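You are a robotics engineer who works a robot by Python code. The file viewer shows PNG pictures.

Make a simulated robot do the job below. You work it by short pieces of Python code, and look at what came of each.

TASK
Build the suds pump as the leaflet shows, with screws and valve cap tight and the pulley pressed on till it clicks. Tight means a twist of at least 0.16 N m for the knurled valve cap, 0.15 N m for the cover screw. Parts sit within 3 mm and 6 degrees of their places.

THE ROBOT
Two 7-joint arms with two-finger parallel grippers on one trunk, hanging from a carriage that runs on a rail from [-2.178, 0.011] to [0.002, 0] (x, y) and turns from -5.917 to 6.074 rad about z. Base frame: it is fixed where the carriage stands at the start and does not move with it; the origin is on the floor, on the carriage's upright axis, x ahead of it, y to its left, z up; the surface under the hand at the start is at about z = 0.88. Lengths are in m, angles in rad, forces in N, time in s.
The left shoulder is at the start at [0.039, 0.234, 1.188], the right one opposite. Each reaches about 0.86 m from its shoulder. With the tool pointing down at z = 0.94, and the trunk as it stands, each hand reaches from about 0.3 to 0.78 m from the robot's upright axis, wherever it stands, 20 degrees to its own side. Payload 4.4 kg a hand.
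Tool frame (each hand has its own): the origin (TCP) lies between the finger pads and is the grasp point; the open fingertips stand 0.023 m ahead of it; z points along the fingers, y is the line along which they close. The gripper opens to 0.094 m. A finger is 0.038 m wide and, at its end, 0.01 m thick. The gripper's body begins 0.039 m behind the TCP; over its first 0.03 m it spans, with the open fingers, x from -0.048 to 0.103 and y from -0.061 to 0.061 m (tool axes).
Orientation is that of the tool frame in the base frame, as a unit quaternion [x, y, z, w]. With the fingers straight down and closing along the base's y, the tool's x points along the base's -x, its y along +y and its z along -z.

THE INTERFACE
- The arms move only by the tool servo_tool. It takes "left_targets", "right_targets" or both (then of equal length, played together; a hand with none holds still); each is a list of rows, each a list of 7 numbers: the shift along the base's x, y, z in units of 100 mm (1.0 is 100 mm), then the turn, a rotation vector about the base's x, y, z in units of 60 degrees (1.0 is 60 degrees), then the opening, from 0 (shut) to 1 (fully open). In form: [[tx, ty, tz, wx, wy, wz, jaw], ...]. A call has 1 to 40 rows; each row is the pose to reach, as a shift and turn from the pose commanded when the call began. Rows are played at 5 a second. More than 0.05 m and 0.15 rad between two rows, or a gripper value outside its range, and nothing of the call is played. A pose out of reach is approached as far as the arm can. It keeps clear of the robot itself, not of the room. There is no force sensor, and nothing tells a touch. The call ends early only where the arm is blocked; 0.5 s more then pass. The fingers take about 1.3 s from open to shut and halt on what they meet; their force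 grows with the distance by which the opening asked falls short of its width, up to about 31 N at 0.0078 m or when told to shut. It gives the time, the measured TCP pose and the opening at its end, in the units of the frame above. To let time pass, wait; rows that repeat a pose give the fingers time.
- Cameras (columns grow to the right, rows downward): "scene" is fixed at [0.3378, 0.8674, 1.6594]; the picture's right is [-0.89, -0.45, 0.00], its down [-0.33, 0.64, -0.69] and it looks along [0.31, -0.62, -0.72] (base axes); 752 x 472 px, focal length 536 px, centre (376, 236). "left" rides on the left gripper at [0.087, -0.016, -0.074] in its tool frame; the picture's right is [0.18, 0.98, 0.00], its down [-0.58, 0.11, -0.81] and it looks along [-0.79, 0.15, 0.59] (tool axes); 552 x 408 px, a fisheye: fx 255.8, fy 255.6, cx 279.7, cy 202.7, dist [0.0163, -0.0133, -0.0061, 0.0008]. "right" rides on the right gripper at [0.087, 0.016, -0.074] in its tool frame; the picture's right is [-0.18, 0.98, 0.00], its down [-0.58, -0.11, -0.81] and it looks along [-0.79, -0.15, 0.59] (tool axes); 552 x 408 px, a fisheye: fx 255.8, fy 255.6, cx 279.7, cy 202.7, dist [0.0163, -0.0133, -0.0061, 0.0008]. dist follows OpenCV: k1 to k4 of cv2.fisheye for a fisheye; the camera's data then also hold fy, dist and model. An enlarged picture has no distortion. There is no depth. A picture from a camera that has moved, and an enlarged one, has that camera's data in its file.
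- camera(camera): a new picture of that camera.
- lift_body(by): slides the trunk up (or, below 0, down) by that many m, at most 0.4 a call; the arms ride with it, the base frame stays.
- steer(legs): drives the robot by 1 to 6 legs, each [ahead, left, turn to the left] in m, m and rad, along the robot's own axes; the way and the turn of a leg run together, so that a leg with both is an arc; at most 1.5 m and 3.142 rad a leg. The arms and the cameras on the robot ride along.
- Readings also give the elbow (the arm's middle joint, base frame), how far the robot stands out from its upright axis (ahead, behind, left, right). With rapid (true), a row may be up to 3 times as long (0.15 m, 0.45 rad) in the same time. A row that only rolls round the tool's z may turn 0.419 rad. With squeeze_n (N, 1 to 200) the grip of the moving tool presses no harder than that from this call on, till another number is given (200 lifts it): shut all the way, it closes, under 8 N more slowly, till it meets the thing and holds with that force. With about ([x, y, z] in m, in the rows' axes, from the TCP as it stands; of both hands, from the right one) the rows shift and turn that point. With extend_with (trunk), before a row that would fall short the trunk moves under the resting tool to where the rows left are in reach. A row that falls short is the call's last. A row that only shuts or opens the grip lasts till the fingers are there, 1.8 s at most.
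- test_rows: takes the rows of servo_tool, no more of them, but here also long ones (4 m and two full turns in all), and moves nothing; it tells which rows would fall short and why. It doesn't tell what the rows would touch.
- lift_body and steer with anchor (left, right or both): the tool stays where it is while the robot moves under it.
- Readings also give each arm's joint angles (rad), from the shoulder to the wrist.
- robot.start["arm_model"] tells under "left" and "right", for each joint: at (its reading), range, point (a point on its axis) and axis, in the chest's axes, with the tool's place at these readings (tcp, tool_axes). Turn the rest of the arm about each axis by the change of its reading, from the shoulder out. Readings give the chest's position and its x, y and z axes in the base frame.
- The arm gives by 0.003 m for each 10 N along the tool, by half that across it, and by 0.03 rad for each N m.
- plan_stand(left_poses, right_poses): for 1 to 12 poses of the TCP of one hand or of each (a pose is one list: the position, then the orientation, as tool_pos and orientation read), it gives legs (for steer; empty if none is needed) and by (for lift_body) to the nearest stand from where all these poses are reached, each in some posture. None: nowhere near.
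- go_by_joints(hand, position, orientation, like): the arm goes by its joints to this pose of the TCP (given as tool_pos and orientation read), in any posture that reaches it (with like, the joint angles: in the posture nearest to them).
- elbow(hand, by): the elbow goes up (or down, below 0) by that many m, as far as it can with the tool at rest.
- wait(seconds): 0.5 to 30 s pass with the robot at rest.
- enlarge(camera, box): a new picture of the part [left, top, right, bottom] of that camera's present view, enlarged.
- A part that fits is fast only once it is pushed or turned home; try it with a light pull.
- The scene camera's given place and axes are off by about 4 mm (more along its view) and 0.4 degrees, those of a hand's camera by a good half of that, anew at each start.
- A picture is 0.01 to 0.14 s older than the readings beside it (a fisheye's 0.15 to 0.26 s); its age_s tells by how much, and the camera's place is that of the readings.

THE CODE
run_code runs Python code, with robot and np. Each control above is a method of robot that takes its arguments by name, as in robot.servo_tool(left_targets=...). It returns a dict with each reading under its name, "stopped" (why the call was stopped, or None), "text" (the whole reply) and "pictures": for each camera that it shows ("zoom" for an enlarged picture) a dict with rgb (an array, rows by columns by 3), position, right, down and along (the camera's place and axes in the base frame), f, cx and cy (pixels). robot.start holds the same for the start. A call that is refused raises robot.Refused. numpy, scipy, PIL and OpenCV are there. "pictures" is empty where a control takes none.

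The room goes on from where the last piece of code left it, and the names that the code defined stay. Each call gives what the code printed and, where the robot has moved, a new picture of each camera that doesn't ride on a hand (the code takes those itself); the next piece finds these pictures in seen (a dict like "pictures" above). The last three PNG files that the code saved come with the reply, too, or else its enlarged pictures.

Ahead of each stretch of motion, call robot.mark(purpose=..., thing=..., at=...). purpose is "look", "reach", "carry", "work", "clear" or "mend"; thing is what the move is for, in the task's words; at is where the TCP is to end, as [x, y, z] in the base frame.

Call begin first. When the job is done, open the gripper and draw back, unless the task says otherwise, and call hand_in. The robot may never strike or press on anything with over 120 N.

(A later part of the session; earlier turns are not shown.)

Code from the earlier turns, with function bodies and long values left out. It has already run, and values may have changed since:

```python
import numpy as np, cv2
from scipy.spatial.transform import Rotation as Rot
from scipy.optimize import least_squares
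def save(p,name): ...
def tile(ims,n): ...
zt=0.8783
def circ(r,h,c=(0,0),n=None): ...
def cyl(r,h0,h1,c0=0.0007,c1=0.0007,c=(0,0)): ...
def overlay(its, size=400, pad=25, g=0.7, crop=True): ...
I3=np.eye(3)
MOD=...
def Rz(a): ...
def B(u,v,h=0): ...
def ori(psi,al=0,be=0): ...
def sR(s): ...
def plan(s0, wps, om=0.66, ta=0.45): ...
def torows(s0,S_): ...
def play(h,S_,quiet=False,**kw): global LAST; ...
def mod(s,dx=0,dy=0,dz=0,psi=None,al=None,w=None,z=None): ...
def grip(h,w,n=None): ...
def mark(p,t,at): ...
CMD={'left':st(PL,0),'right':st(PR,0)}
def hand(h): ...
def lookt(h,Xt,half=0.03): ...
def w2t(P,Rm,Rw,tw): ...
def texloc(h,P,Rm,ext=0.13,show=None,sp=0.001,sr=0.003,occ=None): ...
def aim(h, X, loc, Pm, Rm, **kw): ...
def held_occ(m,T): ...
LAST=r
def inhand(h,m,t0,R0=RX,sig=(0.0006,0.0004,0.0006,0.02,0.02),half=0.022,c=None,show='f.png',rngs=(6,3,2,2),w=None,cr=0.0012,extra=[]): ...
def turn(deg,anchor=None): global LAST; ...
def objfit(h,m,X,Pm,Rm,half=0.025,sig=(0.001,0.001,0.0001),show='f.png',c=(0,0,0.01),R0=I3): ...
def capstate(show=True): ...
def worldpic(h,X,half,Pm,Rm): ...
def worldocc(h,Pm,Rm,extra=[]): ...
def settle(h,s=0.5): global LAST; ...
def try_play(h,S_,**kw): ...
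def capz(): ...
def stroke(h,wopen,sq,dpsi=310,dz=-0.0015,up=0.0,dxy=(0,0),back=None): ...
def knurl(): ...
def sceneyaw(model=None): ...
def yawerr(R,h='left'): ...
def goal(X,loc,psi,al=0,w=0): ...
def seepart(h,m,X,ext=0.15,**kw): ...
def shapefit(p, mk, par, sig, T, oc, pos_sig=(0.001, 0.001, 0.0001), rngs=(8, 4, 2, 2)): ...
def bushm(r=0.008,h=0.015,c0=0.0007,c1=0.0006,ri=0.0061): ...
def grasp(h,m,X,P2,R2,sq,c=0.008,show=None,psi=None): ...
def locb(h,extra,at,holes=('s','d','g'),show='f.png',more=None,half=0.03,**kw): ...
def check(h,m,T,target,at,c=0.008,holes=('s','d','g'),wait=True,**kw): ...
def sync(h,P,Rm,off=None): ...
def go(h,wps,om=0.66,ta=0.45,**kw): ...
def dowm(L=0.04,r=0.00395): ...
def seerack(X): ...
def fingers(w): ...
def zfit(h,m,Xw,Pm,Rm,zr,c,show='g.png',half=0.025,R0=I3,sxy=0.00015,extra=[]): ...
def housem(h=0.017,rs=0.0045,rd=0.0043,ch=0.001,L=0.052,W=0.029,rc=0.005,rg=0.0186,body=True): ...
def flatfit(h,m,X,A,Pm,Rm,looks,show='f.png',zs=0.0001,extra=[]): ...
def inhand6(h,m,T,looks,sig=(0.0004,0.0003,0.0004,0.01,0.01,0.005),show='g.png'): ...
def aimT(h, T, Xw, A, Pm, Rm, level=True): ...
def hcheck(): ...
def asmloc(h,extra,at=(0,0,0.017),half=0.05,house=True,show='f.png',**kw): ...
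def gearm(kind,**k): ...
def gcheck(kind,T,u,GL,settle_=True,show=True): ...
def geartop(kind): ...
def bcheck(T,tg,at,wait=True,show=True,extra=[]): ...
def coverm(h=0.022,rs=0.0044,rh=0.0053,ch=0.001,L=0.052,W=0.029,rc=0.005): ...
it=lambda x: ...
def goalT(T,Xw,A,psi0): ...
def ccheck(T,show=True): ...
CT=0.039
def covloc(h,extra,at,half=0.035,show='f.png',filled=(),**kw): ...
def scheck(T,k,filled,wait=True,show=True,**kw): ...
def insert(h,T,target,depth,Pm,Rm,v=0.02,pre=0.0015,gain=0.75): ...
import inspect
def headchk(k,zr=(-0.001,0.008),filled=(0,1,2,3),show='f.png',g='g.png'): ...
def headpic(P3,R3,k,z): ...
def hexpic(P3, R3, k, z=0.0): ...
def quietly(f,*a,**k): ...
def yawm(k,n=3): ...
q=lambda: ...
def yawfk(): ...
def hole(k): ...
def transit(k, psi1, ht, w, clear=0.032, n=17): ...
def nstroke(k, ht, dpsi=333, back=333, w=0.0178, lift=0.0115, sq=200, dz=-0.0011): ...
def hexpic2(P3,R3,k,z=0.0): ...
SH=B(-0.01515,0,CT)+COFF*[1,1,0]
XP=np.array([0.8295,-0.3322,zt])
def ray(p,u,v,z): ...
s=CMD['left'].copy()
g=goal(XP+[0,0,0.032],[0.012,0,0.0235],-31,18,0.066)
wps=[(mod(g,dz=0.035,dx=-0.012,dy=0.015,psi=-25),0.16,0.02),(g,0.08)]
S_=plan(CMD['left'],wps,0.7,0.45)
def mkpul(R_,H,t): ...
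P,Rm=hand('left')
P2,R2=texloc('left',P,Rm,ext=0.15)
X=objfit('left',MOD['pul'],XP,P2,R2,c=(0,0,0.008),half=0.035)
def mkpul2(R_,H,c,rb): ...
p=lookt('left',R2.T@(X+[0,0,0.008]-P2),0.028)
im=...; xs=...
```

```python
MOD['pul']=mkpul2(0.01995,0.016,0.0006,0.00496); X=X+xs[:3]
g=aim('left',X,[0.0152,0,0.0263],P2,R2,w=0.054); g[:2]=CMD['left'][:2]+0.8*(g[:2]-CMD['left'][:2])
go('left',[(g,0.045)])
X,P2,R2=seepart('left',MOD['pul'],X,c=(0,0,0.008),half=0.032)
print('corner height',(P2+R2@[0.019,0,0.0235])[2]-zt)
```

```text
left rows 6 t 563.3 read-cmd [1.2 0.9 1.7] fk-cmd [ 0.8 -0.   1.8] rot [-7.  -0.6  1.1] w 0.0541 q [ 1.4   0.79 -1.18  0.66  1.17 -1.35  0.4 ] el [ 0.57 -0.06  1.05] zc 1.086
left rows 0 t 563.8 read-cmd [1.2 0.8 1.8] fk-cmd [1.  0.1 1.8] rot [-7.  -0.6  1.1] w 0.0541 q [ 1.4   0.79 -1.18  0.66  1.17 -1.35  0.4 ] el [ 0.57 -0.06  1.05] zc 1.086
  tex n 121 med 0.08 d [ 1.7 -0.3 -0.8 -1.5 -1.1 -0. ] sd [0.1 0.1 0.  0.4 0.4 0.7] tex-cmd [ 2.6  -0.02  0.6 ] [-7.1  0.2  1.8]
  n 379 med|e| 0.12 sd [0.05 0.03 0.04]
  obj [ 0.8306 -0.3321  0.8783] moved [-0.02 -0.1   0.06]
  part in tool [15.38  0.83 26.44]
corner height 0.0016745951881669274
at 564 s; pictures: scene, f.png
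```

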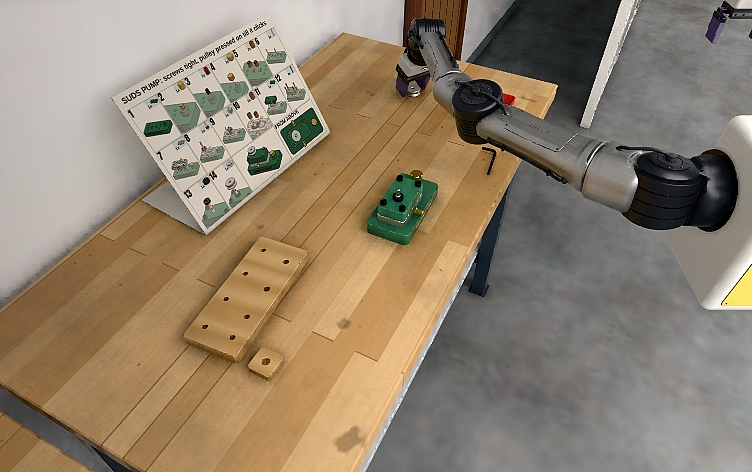

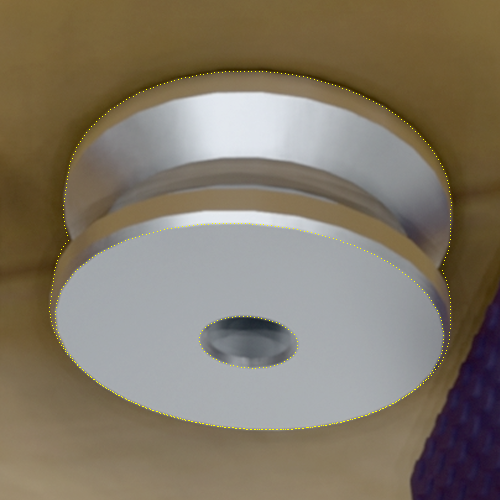

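```python
grip('left',0,200); hand('left'); t0=R2.T@(X-P2); t0[1]=0.0001; R0=R2.T@Rz(np.radians(CMD['left'][3]))
Th=inhand('left',MOD['pul'],t0,R0,sig=(0.0003,0.0004,0.0003,0.01,0.01),c=t0+R0@[0,0,0.008],half=0.032,show='h.png')
assert 0.036<LAST['left_gripper_width']<0.042
s=CMD['left'].copy(); OFF=np.array([0.002,0.0012,0.0008])
g=goal(SH+[0,0,0.034],Th[1],8,18,0)
wps=[(mod(s,dz=0.03),0.08,0.015),(mod(s,dx=-0.045,dy=0.085,z=g[2]+0.02,psi=-24),0.2,0.04),(mod(g,dz=0.014,dy=-0.012,dx=0.004),0.22,0.01),(g,0.05)]
S_=plan(CMD['left'],wps,0.66,0.45)
for q_ in S_: print(np.round(q_[:3]+OFF+sR(q_)@Th[1],4),np.round(q_[3],1))
print(robot.test_rows(left_targets=torows(CMD['left'],S_))['text'])
```

```text
left rows 1 t 565.2 read-cmd [1.3 1.  1.8] fk-cmd [0.7 0.  1.1] rot [-7.  -0.6  1.1] w 0.0384 q [ 1.4   0.79 -1.18  0.66  1.17 -1.35  0.4 ] el [ 0.57 -0.06  1.05] zc 1.086
  n 308 med|e| 0.12 sd [0.07 0.03 0.08 1.71 1.26]
  in hand [15.38  0.09 26.28 -0.04  0.11]
[ 0.8295 -0.3313  0.8822] -31.0
[ 0.8295 -0.3313  0.8926] -31.0
[ 0.8264 -0.3255  0.9141] -30.5
[ 0.8133 -0.3012  0.941 ] -28.5
[ 0.7999 -0.2762  0.9679] -26.4
[ 0.7858 -0.2472  0.9907] -24.0
[ 0.7714 -0.2091  0.9986] -20.8
[ 0.7577 -0.1686  0.9979] -17.3
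[ 0.7441 -0.1281  0.9973] -13.9
[ 0.7305 -0.0876  0.9967] -10.4
[ 0.7169 -0.0471  0.996 ] -7.0
[ 0.7033 -0.0066  0.9954] -3.5
[0.6897 0.0339 0.9947] -0.1
[0.6762 0.0744 0.9941] 3.4
[0.6627 0.1148 0.9934] 6.8
[0.656  0.135  0.9857] 8.0
[0.6546 0.1391 0.9808] 8.0
[0.6542 0.1405 0.9792] 8.0
every row is in reach
at 565 s; pictures: scene, h.png
```

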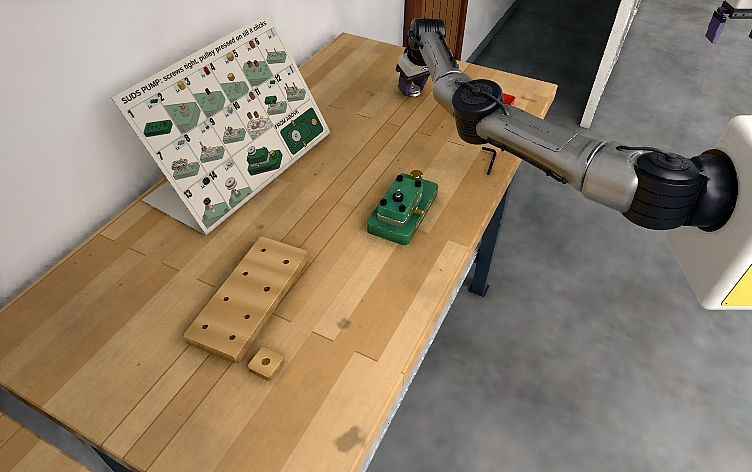

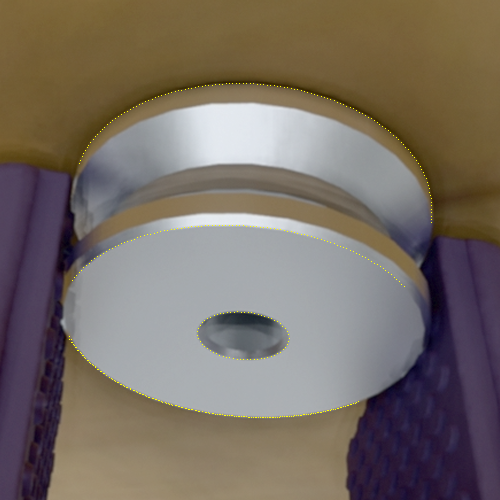

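```python
mark('carry','pulley',g[:3]+OFF-[0,0,0.023])
r=go('left',wps)
def pcheck(T,wait=True,sz=0.0003,cr=0.0006,g='g.png',f='f.png'):
    if wait: settle('left')
    hand('left')
    T2=inhand('left',MOD['pul'],T[1],T[0],sig=(0.0005,0.0005,sz,0.015,0.015),c=T[1]+T[0]@[0,0,0.008],half=0.032,show=g,cr=cr)
    P3,R3=covloc('left',held_occ(MOD['pul'],T2),(-0.01515,0,CT),filled=(0,1,2,3),show=f)
    print('pulley-shaft',np.round((P3+R3@T2[1]-SH)*1000,2),'axis',np.round(R3@T2[0][:,2],3),'in tool',np.round(T2[1]*1000,2)); return T2,P3,R3
Th,P3,R3=pcheck(Th)
```

```text
left rows 18 t 569.1 read-cmd [ 0.7 -0.6  1.9] fk-cmd [ 1.1 -0.1  0.9] rot [-2.3  1.8  2. ] w 0.0384 q [ 1.44  2.21 -1.28  2.12  1.45 -1.56  1.15] el [0.42 0.39 1.12] zc 1.085
left rows 0 t 569.6 read-cmd [ 0.9 -0.7  2.3] fk-cmd [ 1.1 -0.2  1.5] rot [-2.3  1.8  2. ] w 0.0384 q [ 1.44  2.21 -1.28  2.12  1.45 -1.57  1.15] el [0.42 0.39 1.12] zc 1.085
  n 291 med|e| 0.16 sd [0.08 0.04 0.09 1.8  1.26]
  in hand [15.49  0.11 26.1   1.27  1.95]
  n 284 med|e| 0.18 sd [0.15 0.13 0.09 1.34 1.39 1.11]
  vis-read [ 1.5  1.4 -0.6]  vis-cmd [2.14 0.98 1.17] [-6.1  4.2 -0.8]
pulley-shaft [-0.14 -0.4  34.54] axis [ 0.011 -0.     1.   ] in tool [15.49  0.11 26.1 ]
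at 570 s; pictures: scene, g.png, f.png
```

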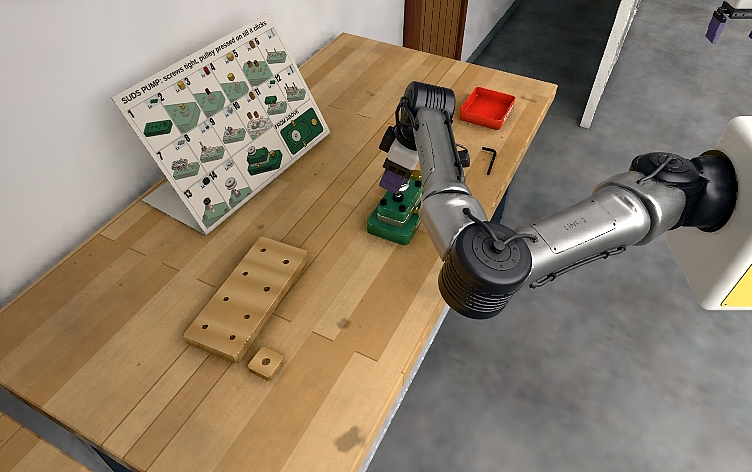

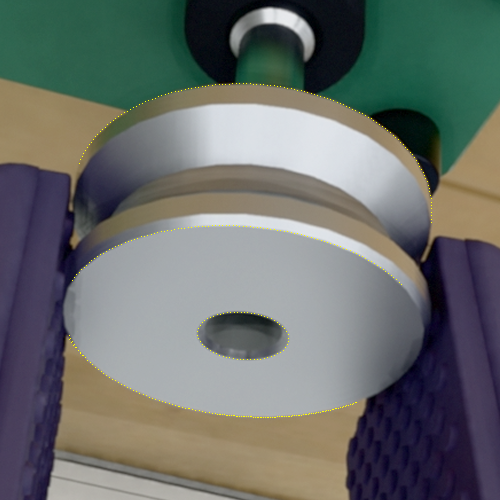

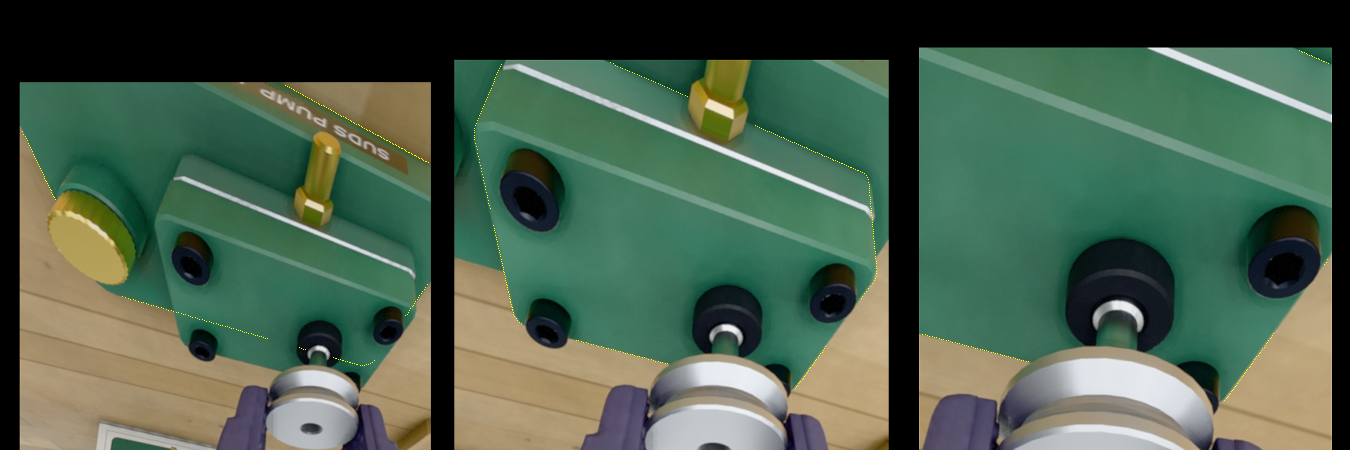

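```python
oc=held_occ(MOD['pul'],Th)
x=zfit('left',MOD['seal'],SH,P3,R3,(-0.001,0.002),(0,0,0.008),sxy=0.0003,extra=oc,show=None)
for k in (1,2,3): zfit('left',MOD['head'],hole(k),P3,R3,(-0.0012,0.002),(0,0,0.006),sxy=0.0002,extra=oc,show=None)
ax=R3@Th[0][:,2]; Rc=Rot.from_rotvec(np.cross(ax,[0,0,1])*0.7).as_matrix()
s=CMD['left'].copy(); s[3:6]=least_squares(lambda a:Rot.from_matrix(ori(*a)@(Rc@sR(CMD['left'])).T).as_rotvec(),s[3:6]).x
Rn=sR(s)@sR(CMD['left']).T@R3; d=(SH+[0,0,0.0104]-Rn@Th[1])-P3; s[:3]+=d*[0.85,0.85,1]; print(np.round(d*1000,2),s)
mark('work','pulley',s[:3]+OFF)
go('left',[(mod(s,dz=0.019),0.016,0.001),(mod(s,dz=0.011),0.012,0.001),(s,0.016)])
T2,P3,R3=pcheck(Th,sz=0.001,cr=0.0024)
```

```text
n 114 med|e| 0.14 sd [0.11 0.04 0.14]
  seat offset [0.02 0.68 0.05]
  n 29 med|e| 0.54 sd [0.16 0.13 0.24]
  seat offset [-0.04  0.03  0.82]
  n 22 med|e| 0.44 sd [0.19 0.08 0.19]
  seat offset [ 0.02  0.12 -0.14]
  n 28 med|e| 0.35 sd [0.17 0.08 0.25]
  seat offset [ 0.02  0.09 -0.26]
[ -0.08   0.41 -24.09] [ 0.6586  0.1404  0.9841  8.0262 18.4237 -0.0838  0.    ]
left rows 11 t 571.9 read-cmd [0.2 0.6 3.4] fk-cmd [ 1.6 -0.1  2.8] rot [-5.3  1.2  1.2] w 0.0384 q [ 1.44  2.22 -1.35  2.14  1.41 -1.49  1.17] el [0.41 0.4  1.12] zc 1.085
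left rows 0 t 572.4 read-cmd [0.9 1.4 2. ] fk-cmd [1.  0.4 1.9] rot [-3.4  1.3  1.5] w 0.0384 q [ 1.44  2.22 -1.35  2.14  1.41 -1.5   1.17] el [0.41 0.4  1.12] zc 1.085
  n 304 med|e| 0.16 sd [0.07 0.03 0.08 1.72 1.2 ]
  in hand [15.52  0.09 26.11  0.06  2.71]
  n 239 med|e| 0.17 sd [0.14 0.1  0.12 1.15 1.6  1.13]
  vis-read [ 1.2  0.9 -0.2]  vis-cmd [1.95 1.5  1.62] [-8.8  2.1  1.3]
pulley-shaft [-0.14  0.34 10.82] axis [0.004 0.003 1.   ] in tool [15.52  0.09 26.11]
at 572 s; pictures: scene, g.png, f.png
```

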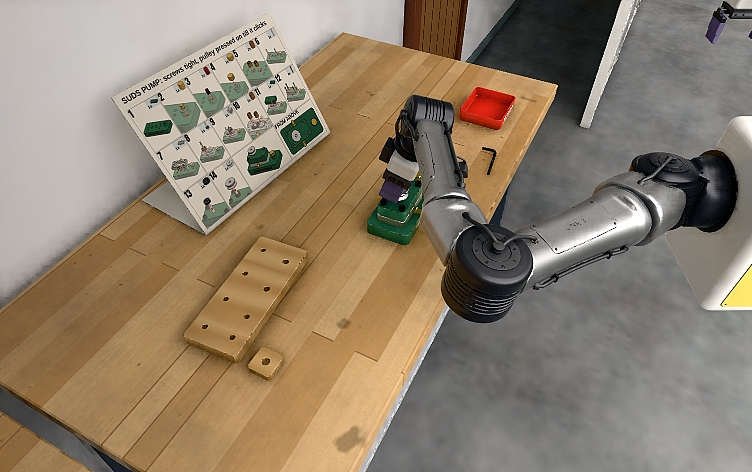

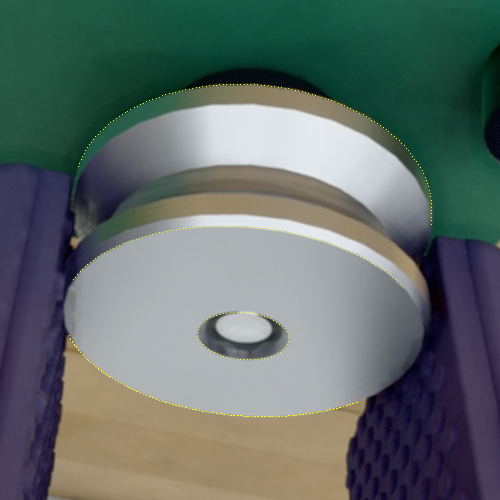

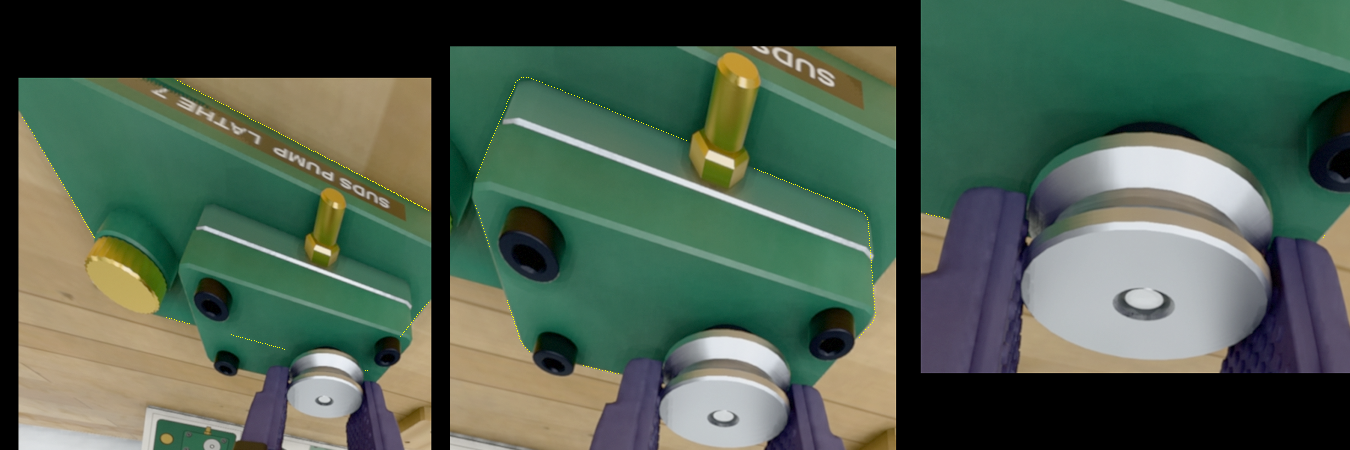

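```python
s=CMD['left'].copy(); Th=T2; SEAT=s.copy()
play('left',[mod(s,dz=-0.002),mod(s,dz=-0.0045),mod(s,dz=-0.007)]); settle('left')
T2,P3,R3=pcheck(Th,sz=0.001,cr=0.0024)
print('force',((P3-CMD['left'][:3])[2]-0.0013)/0.0003)
```

```text
left rows 3 t 573.4 read-cmd [1.  1.5 9. ] fk-cmd [0.6 0.7 8.8] rot [-5.5  3.2  1.2] w 0.0384 q [ 1.48  2.22 -1.38  2.15  1.39 -1.51  1.17] el [0.41 0.4  1.12] zc 1.090
left rows 0 t 573.9 read-cmd [0.9 1.5 9. ] fk-cmd [0.7 0.3 8.6] rot [-5.3  1.2  1.2] w 0.0384 q [ 1.48  2.22 -1.38  2.15  1.39 -1.5   1.17] el [0.41 0.4  1.12] zc 1.090
left rows 0 t 574.4 read-cmd [0.9 1.5 8.9] fk-cmd [0.8 0.4 8.6] rot [-5.3  1.2  1.2] w 0.0384 q [ 1.48  2.22 -1.38  2.15  1.39 -1.5   1.17] el [0.41 0.4  1.12] zc 1.090
  n 302 med|e| 0.15 sd [0.07 0.03 0.09 1.7  1.2 ]
  in hand [15.48  0.07 26.14  0.77  4.22]
  n 256 med|e| 0.22 sd [0.13 0.1  0.12 1.14 1.56 1.14]
  vis-read [ 1.3  1.1 -0.1]  vis-cmd [1.92 1.65 8.49] [-11.4  -1.8   0.4]
pulley-shaft [-0.01  0.41 10.65] axis [0.004 0.005 1.   ] in tool [15.48  0.07 26.14]
force 23.976702733039428
at 574 s; pictures: scene, g.png, f.png
```

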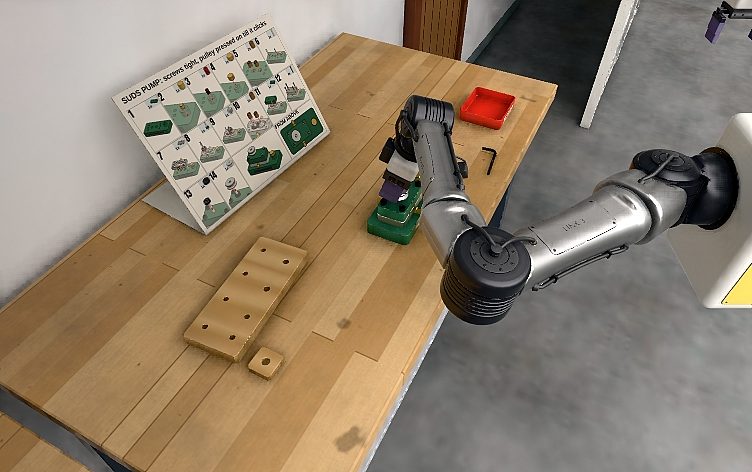

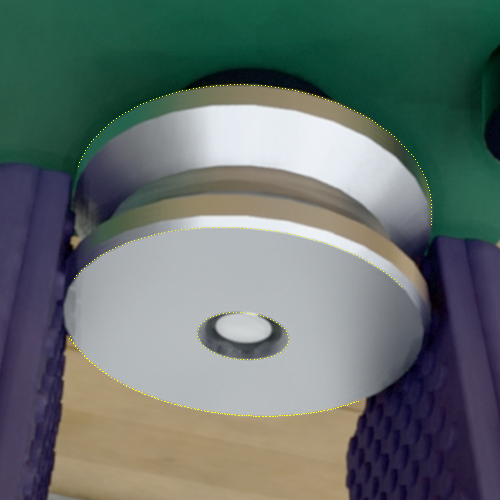

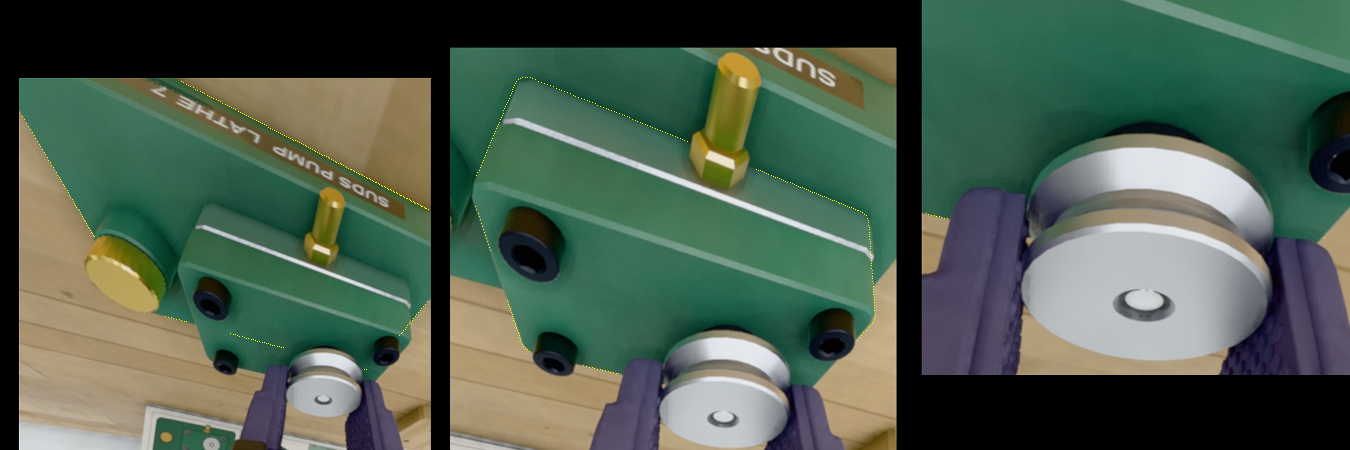

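```python
def tipdepth(T):
    p=lookt('left',T[1]+T[0]@[0,0,0.016],0.012)
    m=dict(curves=[circ(0.0033,0.016)])
    zs=np.arange(-0.003,0.002,0.0001); it=lambda x:[(p,m,(T[0],T[1]+T[0]@x),())]
    return p['rgb']
ims=[tipdepth(T2)]
play('left',[mod(SEAT,dz=-0.0095),mod(SEAT,dz=-0.012)]); settle('left')
T3,P3,R3=pcheck(T2,sz=0.001,cr=0.0024,f=None)
print('force',((P3-CMD['left'][:3])[2]-0.0013)/0.0003); ims.append(tipdepth(T3)); save(tile(ims,2),'f.png')
```

```text
left rows 2 t 575.1 read-cmd [ 1.9  0.4 12.6] fk-cmd [ 1.2  0.8 11. ] rot [-5.3  1.2  1.2] w 0.0388 q [ 1.48  2.22 -1.39  2.15  1.38 -1.5   1.17] el [0.41 0.4  1.11] zc 1.090
left rows 0 t 575.6 read-cmd [ 2.   0.4 12.3] fk-cmd [ 1.4  0.7 11. ] rot [-5.  -3.1  1.3] w 0.0386 q [ 1.48  2.22 -1.39  2.15  1.38 -1.5   1.17] el [0.41 0.4  1.11] zc 1.090
left rows 0 t 576.1 read-cmd [ 2.   0.4 12.2] fk-cmd [ 1.4  0.7 11. ] rot [-5.  -3.1  1.3] w 0.0386 q [ 1.48  2.22 -1.39  2.15  1.38 -1.5   1.17] el [0.41 0.4  1.11] zc 1.090
  n 282 med|e| 0.14 sd [0.08 0.04 0.09 1.71 1.25]
  in hand [15.06  0.06 23.34 -0.34  1.57]
  n 233 med|e| 0.16 sd [0.16 0.15 0.15 1.62 1.9  1.07]
  vis-read [ 0.9  0.7 -0.4]  vis-cmd [ 2.38  1.49 10.9 ] [-8.7 -3.1  1.9]
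pulley-shaft [ 0.01  0.27 10.84] axis [0.004 0.003 1.   ] in tool [15.06  0.06 23.34]
force 31.98794249709655
at 576 s; pictures: scene, g.png, f.png
```

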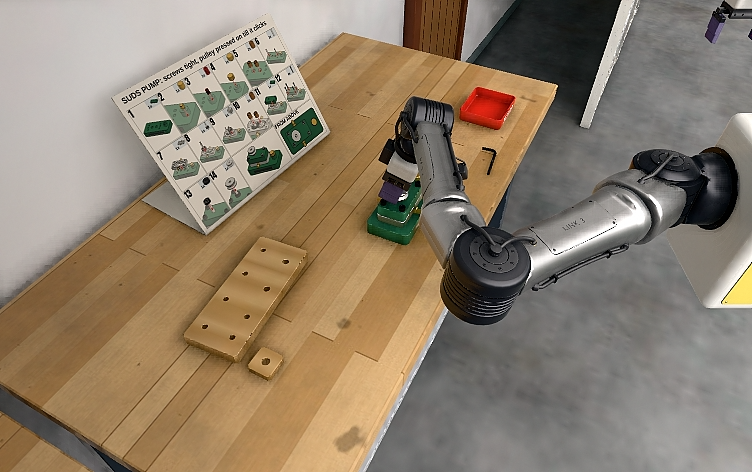

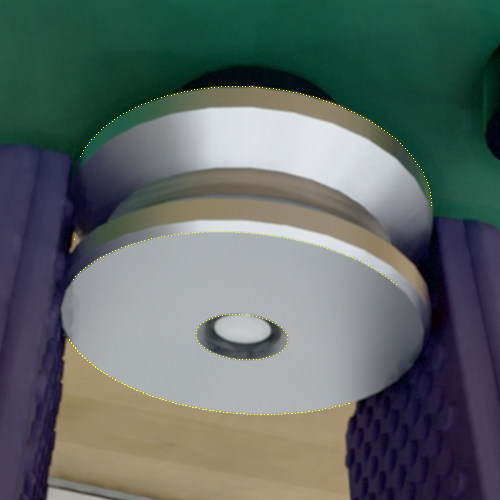

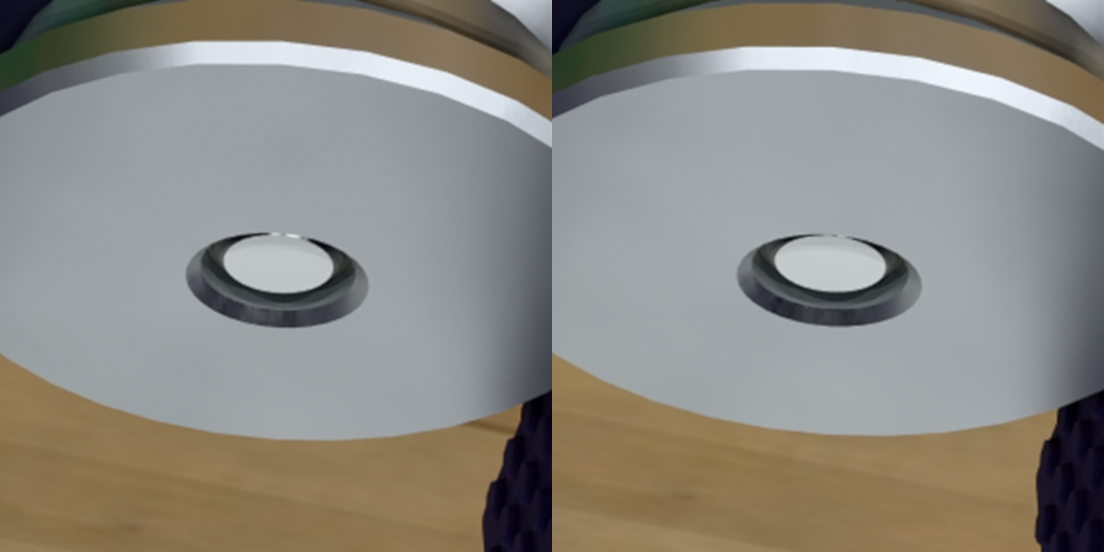

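```python
play('left',[mod(SEAT,dz=-0.008),mod(SEAT,dz=-0.0035),mod(SEAT,dz=-0.001),mod(SEAT,dz=0.0002)]); settle('left')
T4,P3,R3=pcheck(T3,sz=0.001,cr=0.0012,f='h.png')
print('force',((P3-CMD['left'][:3])[2]-0.0013)/0.0003); save(tile([ims[-1],tipdepth(T4)],2),'f.png')
```

```text
left rows 4 t 577.1 read-cmd [ 0.9  0.2 -0.8] fk-cmd [ 0.3  0.4 -1.4] rot [ 0.9 -2.6  2.3] w 0.0386 q [ 1.47  2.22 -1.39  2.15  1.38 -1.5   1.17] el [0.41 0.39 1.12] zc 1.089
left rows 0 t 577.6 read-cmd [ 0.8  0.3 -0.8] fk-cmd [ 0.7  0.4 -1. ] rot [-1.1 -2.8  2. ] w 0.0386 q [ 1.48  2.22 -1.39  2.14  1.38 -1.5   1.17] el [0.41 0.39 1.12] zc 1.089
left rows 0 t 578.1 read-cmd [ 0.8  0.3 -0.8] fk-cmd [ 0.7  0.4 -0.9] rot [-1.1 -2.8  2. ] w 0.0386 q [ 1.48  2.22 -1.39  2.14  1.38 -1.5   1.17] el [0.41 0.39 1.12] zc 1.090
  n 274 med|e| 0.14 sd [0.08 0.04 0.09 1.81 1.25]
  in hand [15.16  0.11 23.01  0.29  0.4 ]
  n 236 med|e| 0.18 sd [0.14 0.1  0.13 1.35 1.87 0.95]
  vis-read [ 1.5  0.5 -0.1]  vis-cmd [ 2.1   0.97 -1.06] [-4.3 -1.4  2.3]
pulley-shaft [-0.53 -0.12 11.36] axis [ 0.007 -0.001  1.   ] in tool [15.16  0.11 23.01]
force -7.879700152196594
at 578 s; pictures: scene, g.png, h.png, f.png
```

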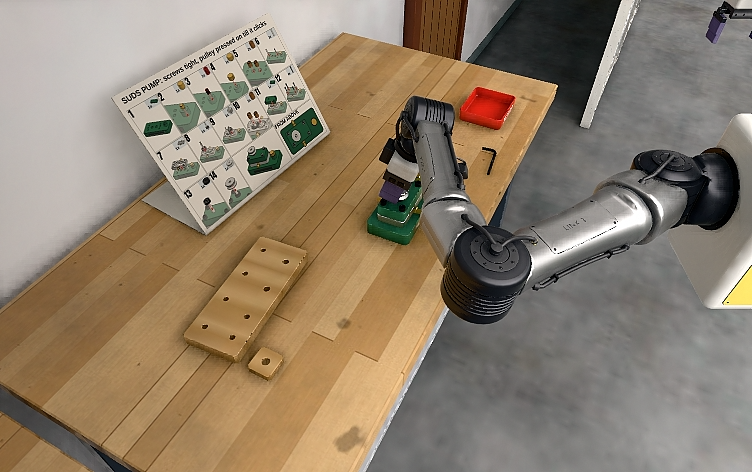

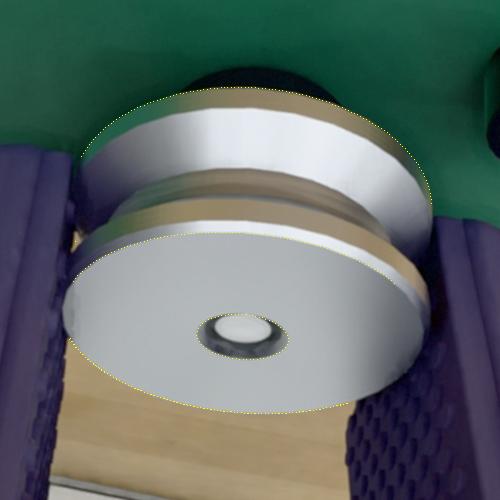

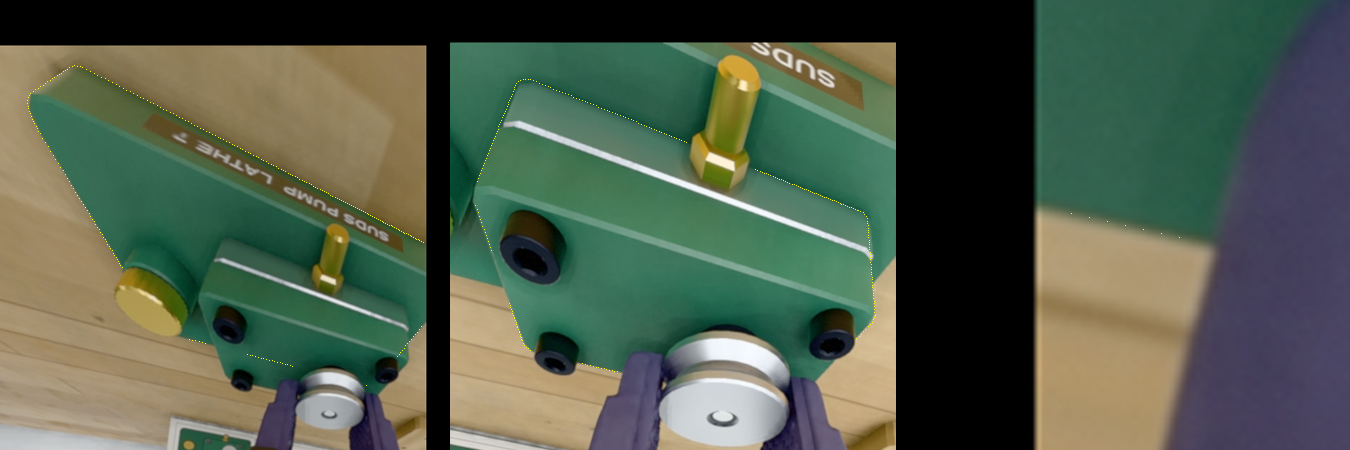

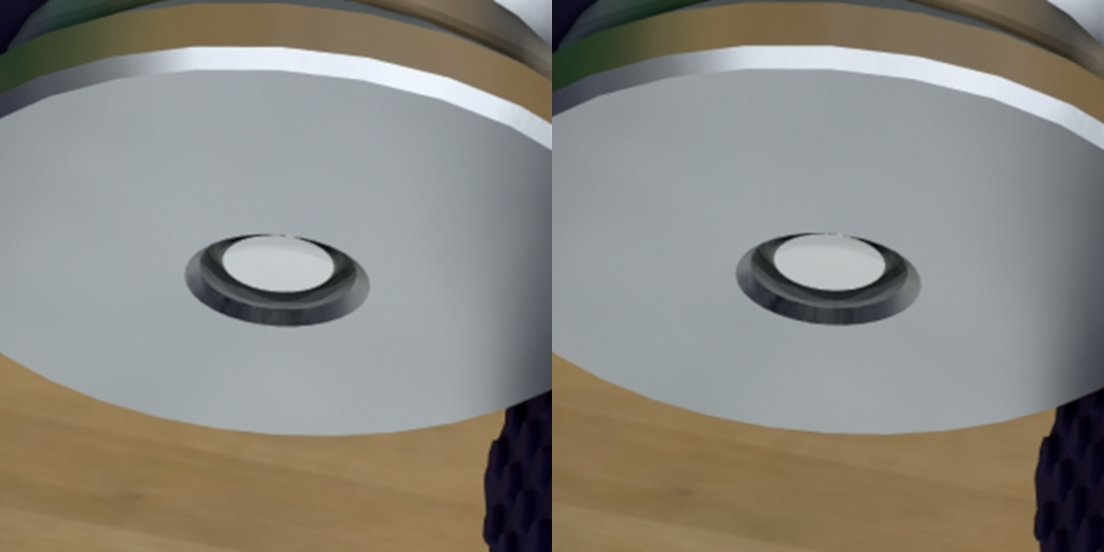

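```python
play('left',[mod(SEAT,dz=-0.0015),mod(SEAT,dz=-0.0027)])
mark('clear','pulley',SEAT[:3]+[0,0,0.1])
grip('left',0.056); settle('left'); hand('left')
Tp=w2t(P3,R3,I3,SH+[0,0,0.0107])
P3,R3=covloc('left',held_occ(MOD['pul'],Tp),(-0.01515,0,CT),filled=(0,1,2,3),show=None)
x=zfit('left',MOD['pul'],SH,P3,R3,(0.008,0.013),(0,0,0.018),sxy=0.0003,half=0.032,show=None)
ims=[]
for k in (1,3,2):
    p=lookt('left',R3.T@(hole(k)+[0,0,0.004]-P3),0.014); T=w2t(P3,R3,I3,hole(k))
    m=dict(hulls=MOD['head']['hulls'],curves=[circ(0.00365,0.008),circ(0.0065,0.0)])
    pb=dict(p); pb['rgb']=(np.clip(p['rgb']/255*2.2,0,1)**0.6*255).astype(np.uint8)
    ims.append(overlay([(pb,m,T,())],500,50))
save(tile(ims,3),'f.png')
```

```text
left rows 2 t 578.8 read-cmd [1.1 0.5 1.7] fk-cmd [0.3 0.2 1.3] rot [-3.   1.4 -0.4] w 0.0386 q [ 1.48  2.22 -1.39  2.15  1.38 -1.5   1.17] el [0.42 0.4  1.12] zc 1.090
left rows 1 t 579.6 read-cmd [ 2.2 -0.6  0.5] fk-cmd [ 1.3 -0.4  0.7] rot [-3.   1.4 -0.4] w 0.0556 q [ 1.48  2.22 -1.39  2.14  1.38 -1.49  1.17] el [0.42 0.4  1.11] zc 1.090
left rows 0 t 580.1 read-cmd [ 2.2 -0.6  0.6] fk-cmd [ 1.3 -0.5  0.6] rot [-5.2 -0.8  1.2] w 0.0556 q [ 1.48  2.22 -1.39  2.14  1.38 -1.49  1.17] el [0.41 0.4  1.12] zc 1.090
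  n 238 med|e| 0.24 sd [0.15 0.16 0.14 1.54 1.81 1.11]
  vis-read [ 1.2  0.7 -0.1]  vis-cmd [2.56 0.01 0.5 ] [-6.6 -3.4  1.8]
  n 356 med|e| 0.19 sd [0.06 0.03 0.04]
  seat offset [-0.38  0.03 10.85]
at 580 s; pictures: scene, f.png
```

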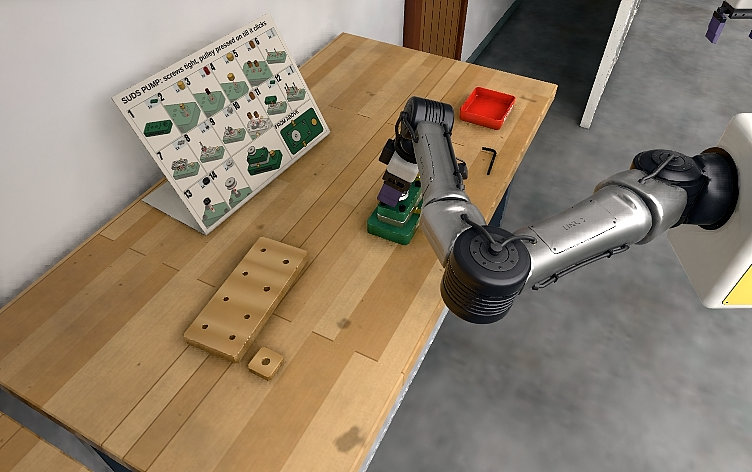

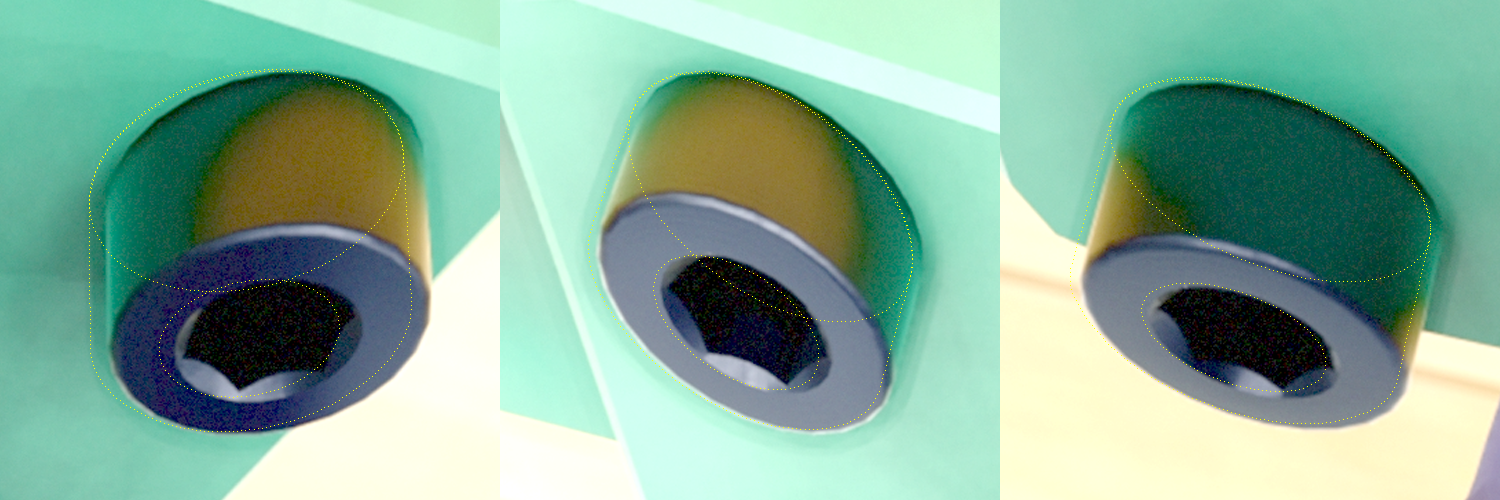

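```python
s=CMD['left'].copy()
mark('clear','pulley',s[:3]+OFF+[-0.04,-0.06,0.13])
go('left',[(mod(s,dz=0.035,w=0.07),0.08,0.012),(mod(s,dz=0.13,dx=-0.04,dy=-0.06,w=0.094),0.15)]); settle('left')
P,Rm=hand('left')
save(lookt('left',Rm.T@(B(0.02,0,0.03)-P),0.11)['rgb'],'f.png')
save(robot.enlarge(camera='scene',box=[340,155,470,255])['pictures']['zoom']['rgb'],'g.png'); sceneyaw()
```

```text
left rows 9 t 582.4 read-cmd [ 1.1 -1.3  1.2] fk-cmd [2.7 0.9 0.8] rot [-4.9 -5.   1.3] w 0.0924 q [ 1.18  2.13 -0.8   2.16  1.67 -1.74  1.33] el [0.45 0.37 1.18] zc 1.089
left rows 0 t 582.9 read-cmd [ 1.  -1.5  1.3] fk-cmd [2.6 0.9 0.8] rot [-4.9 -5.   1.3] w 0.0924 q [ 1.18  2.13 -0.8   2.16  1.67 -1.74  1.34] el [0.44 0.37 1.18] zc 1.089
  base by scene: shift [0.1 0.1] turn -0.04 deg
at 583 s; pictures: scene, f.png, g.png
```

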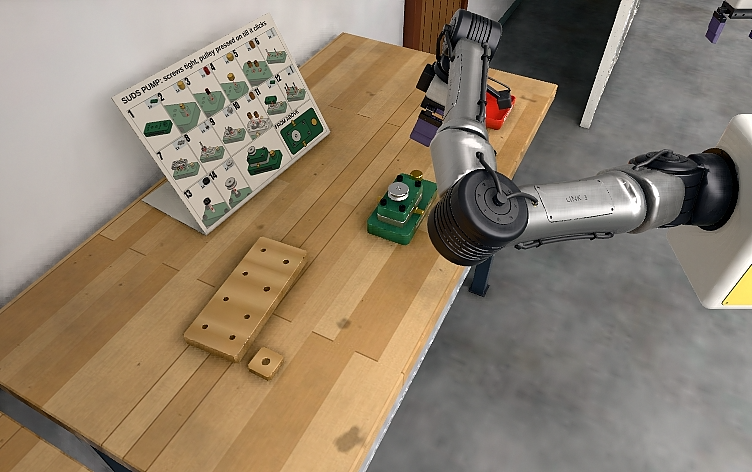

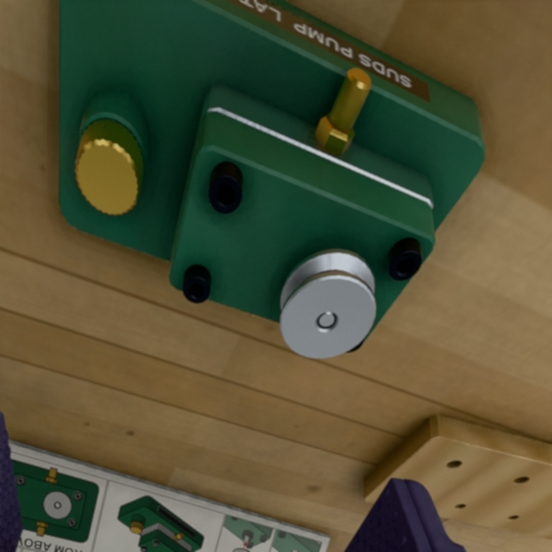

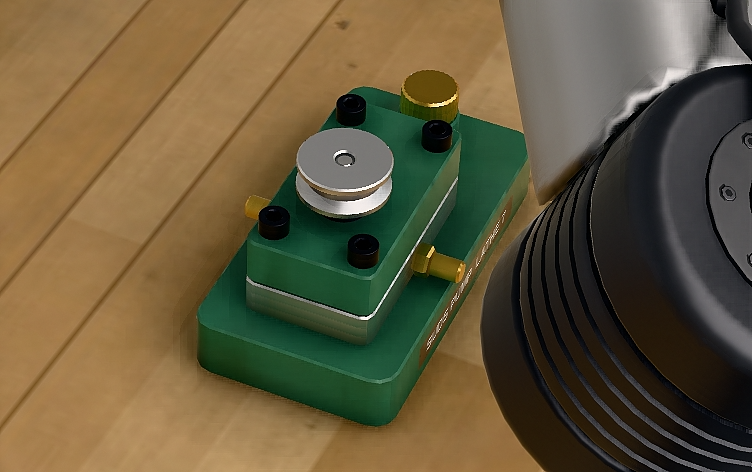

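Request:
hand_in()

```text
Handed in.
```

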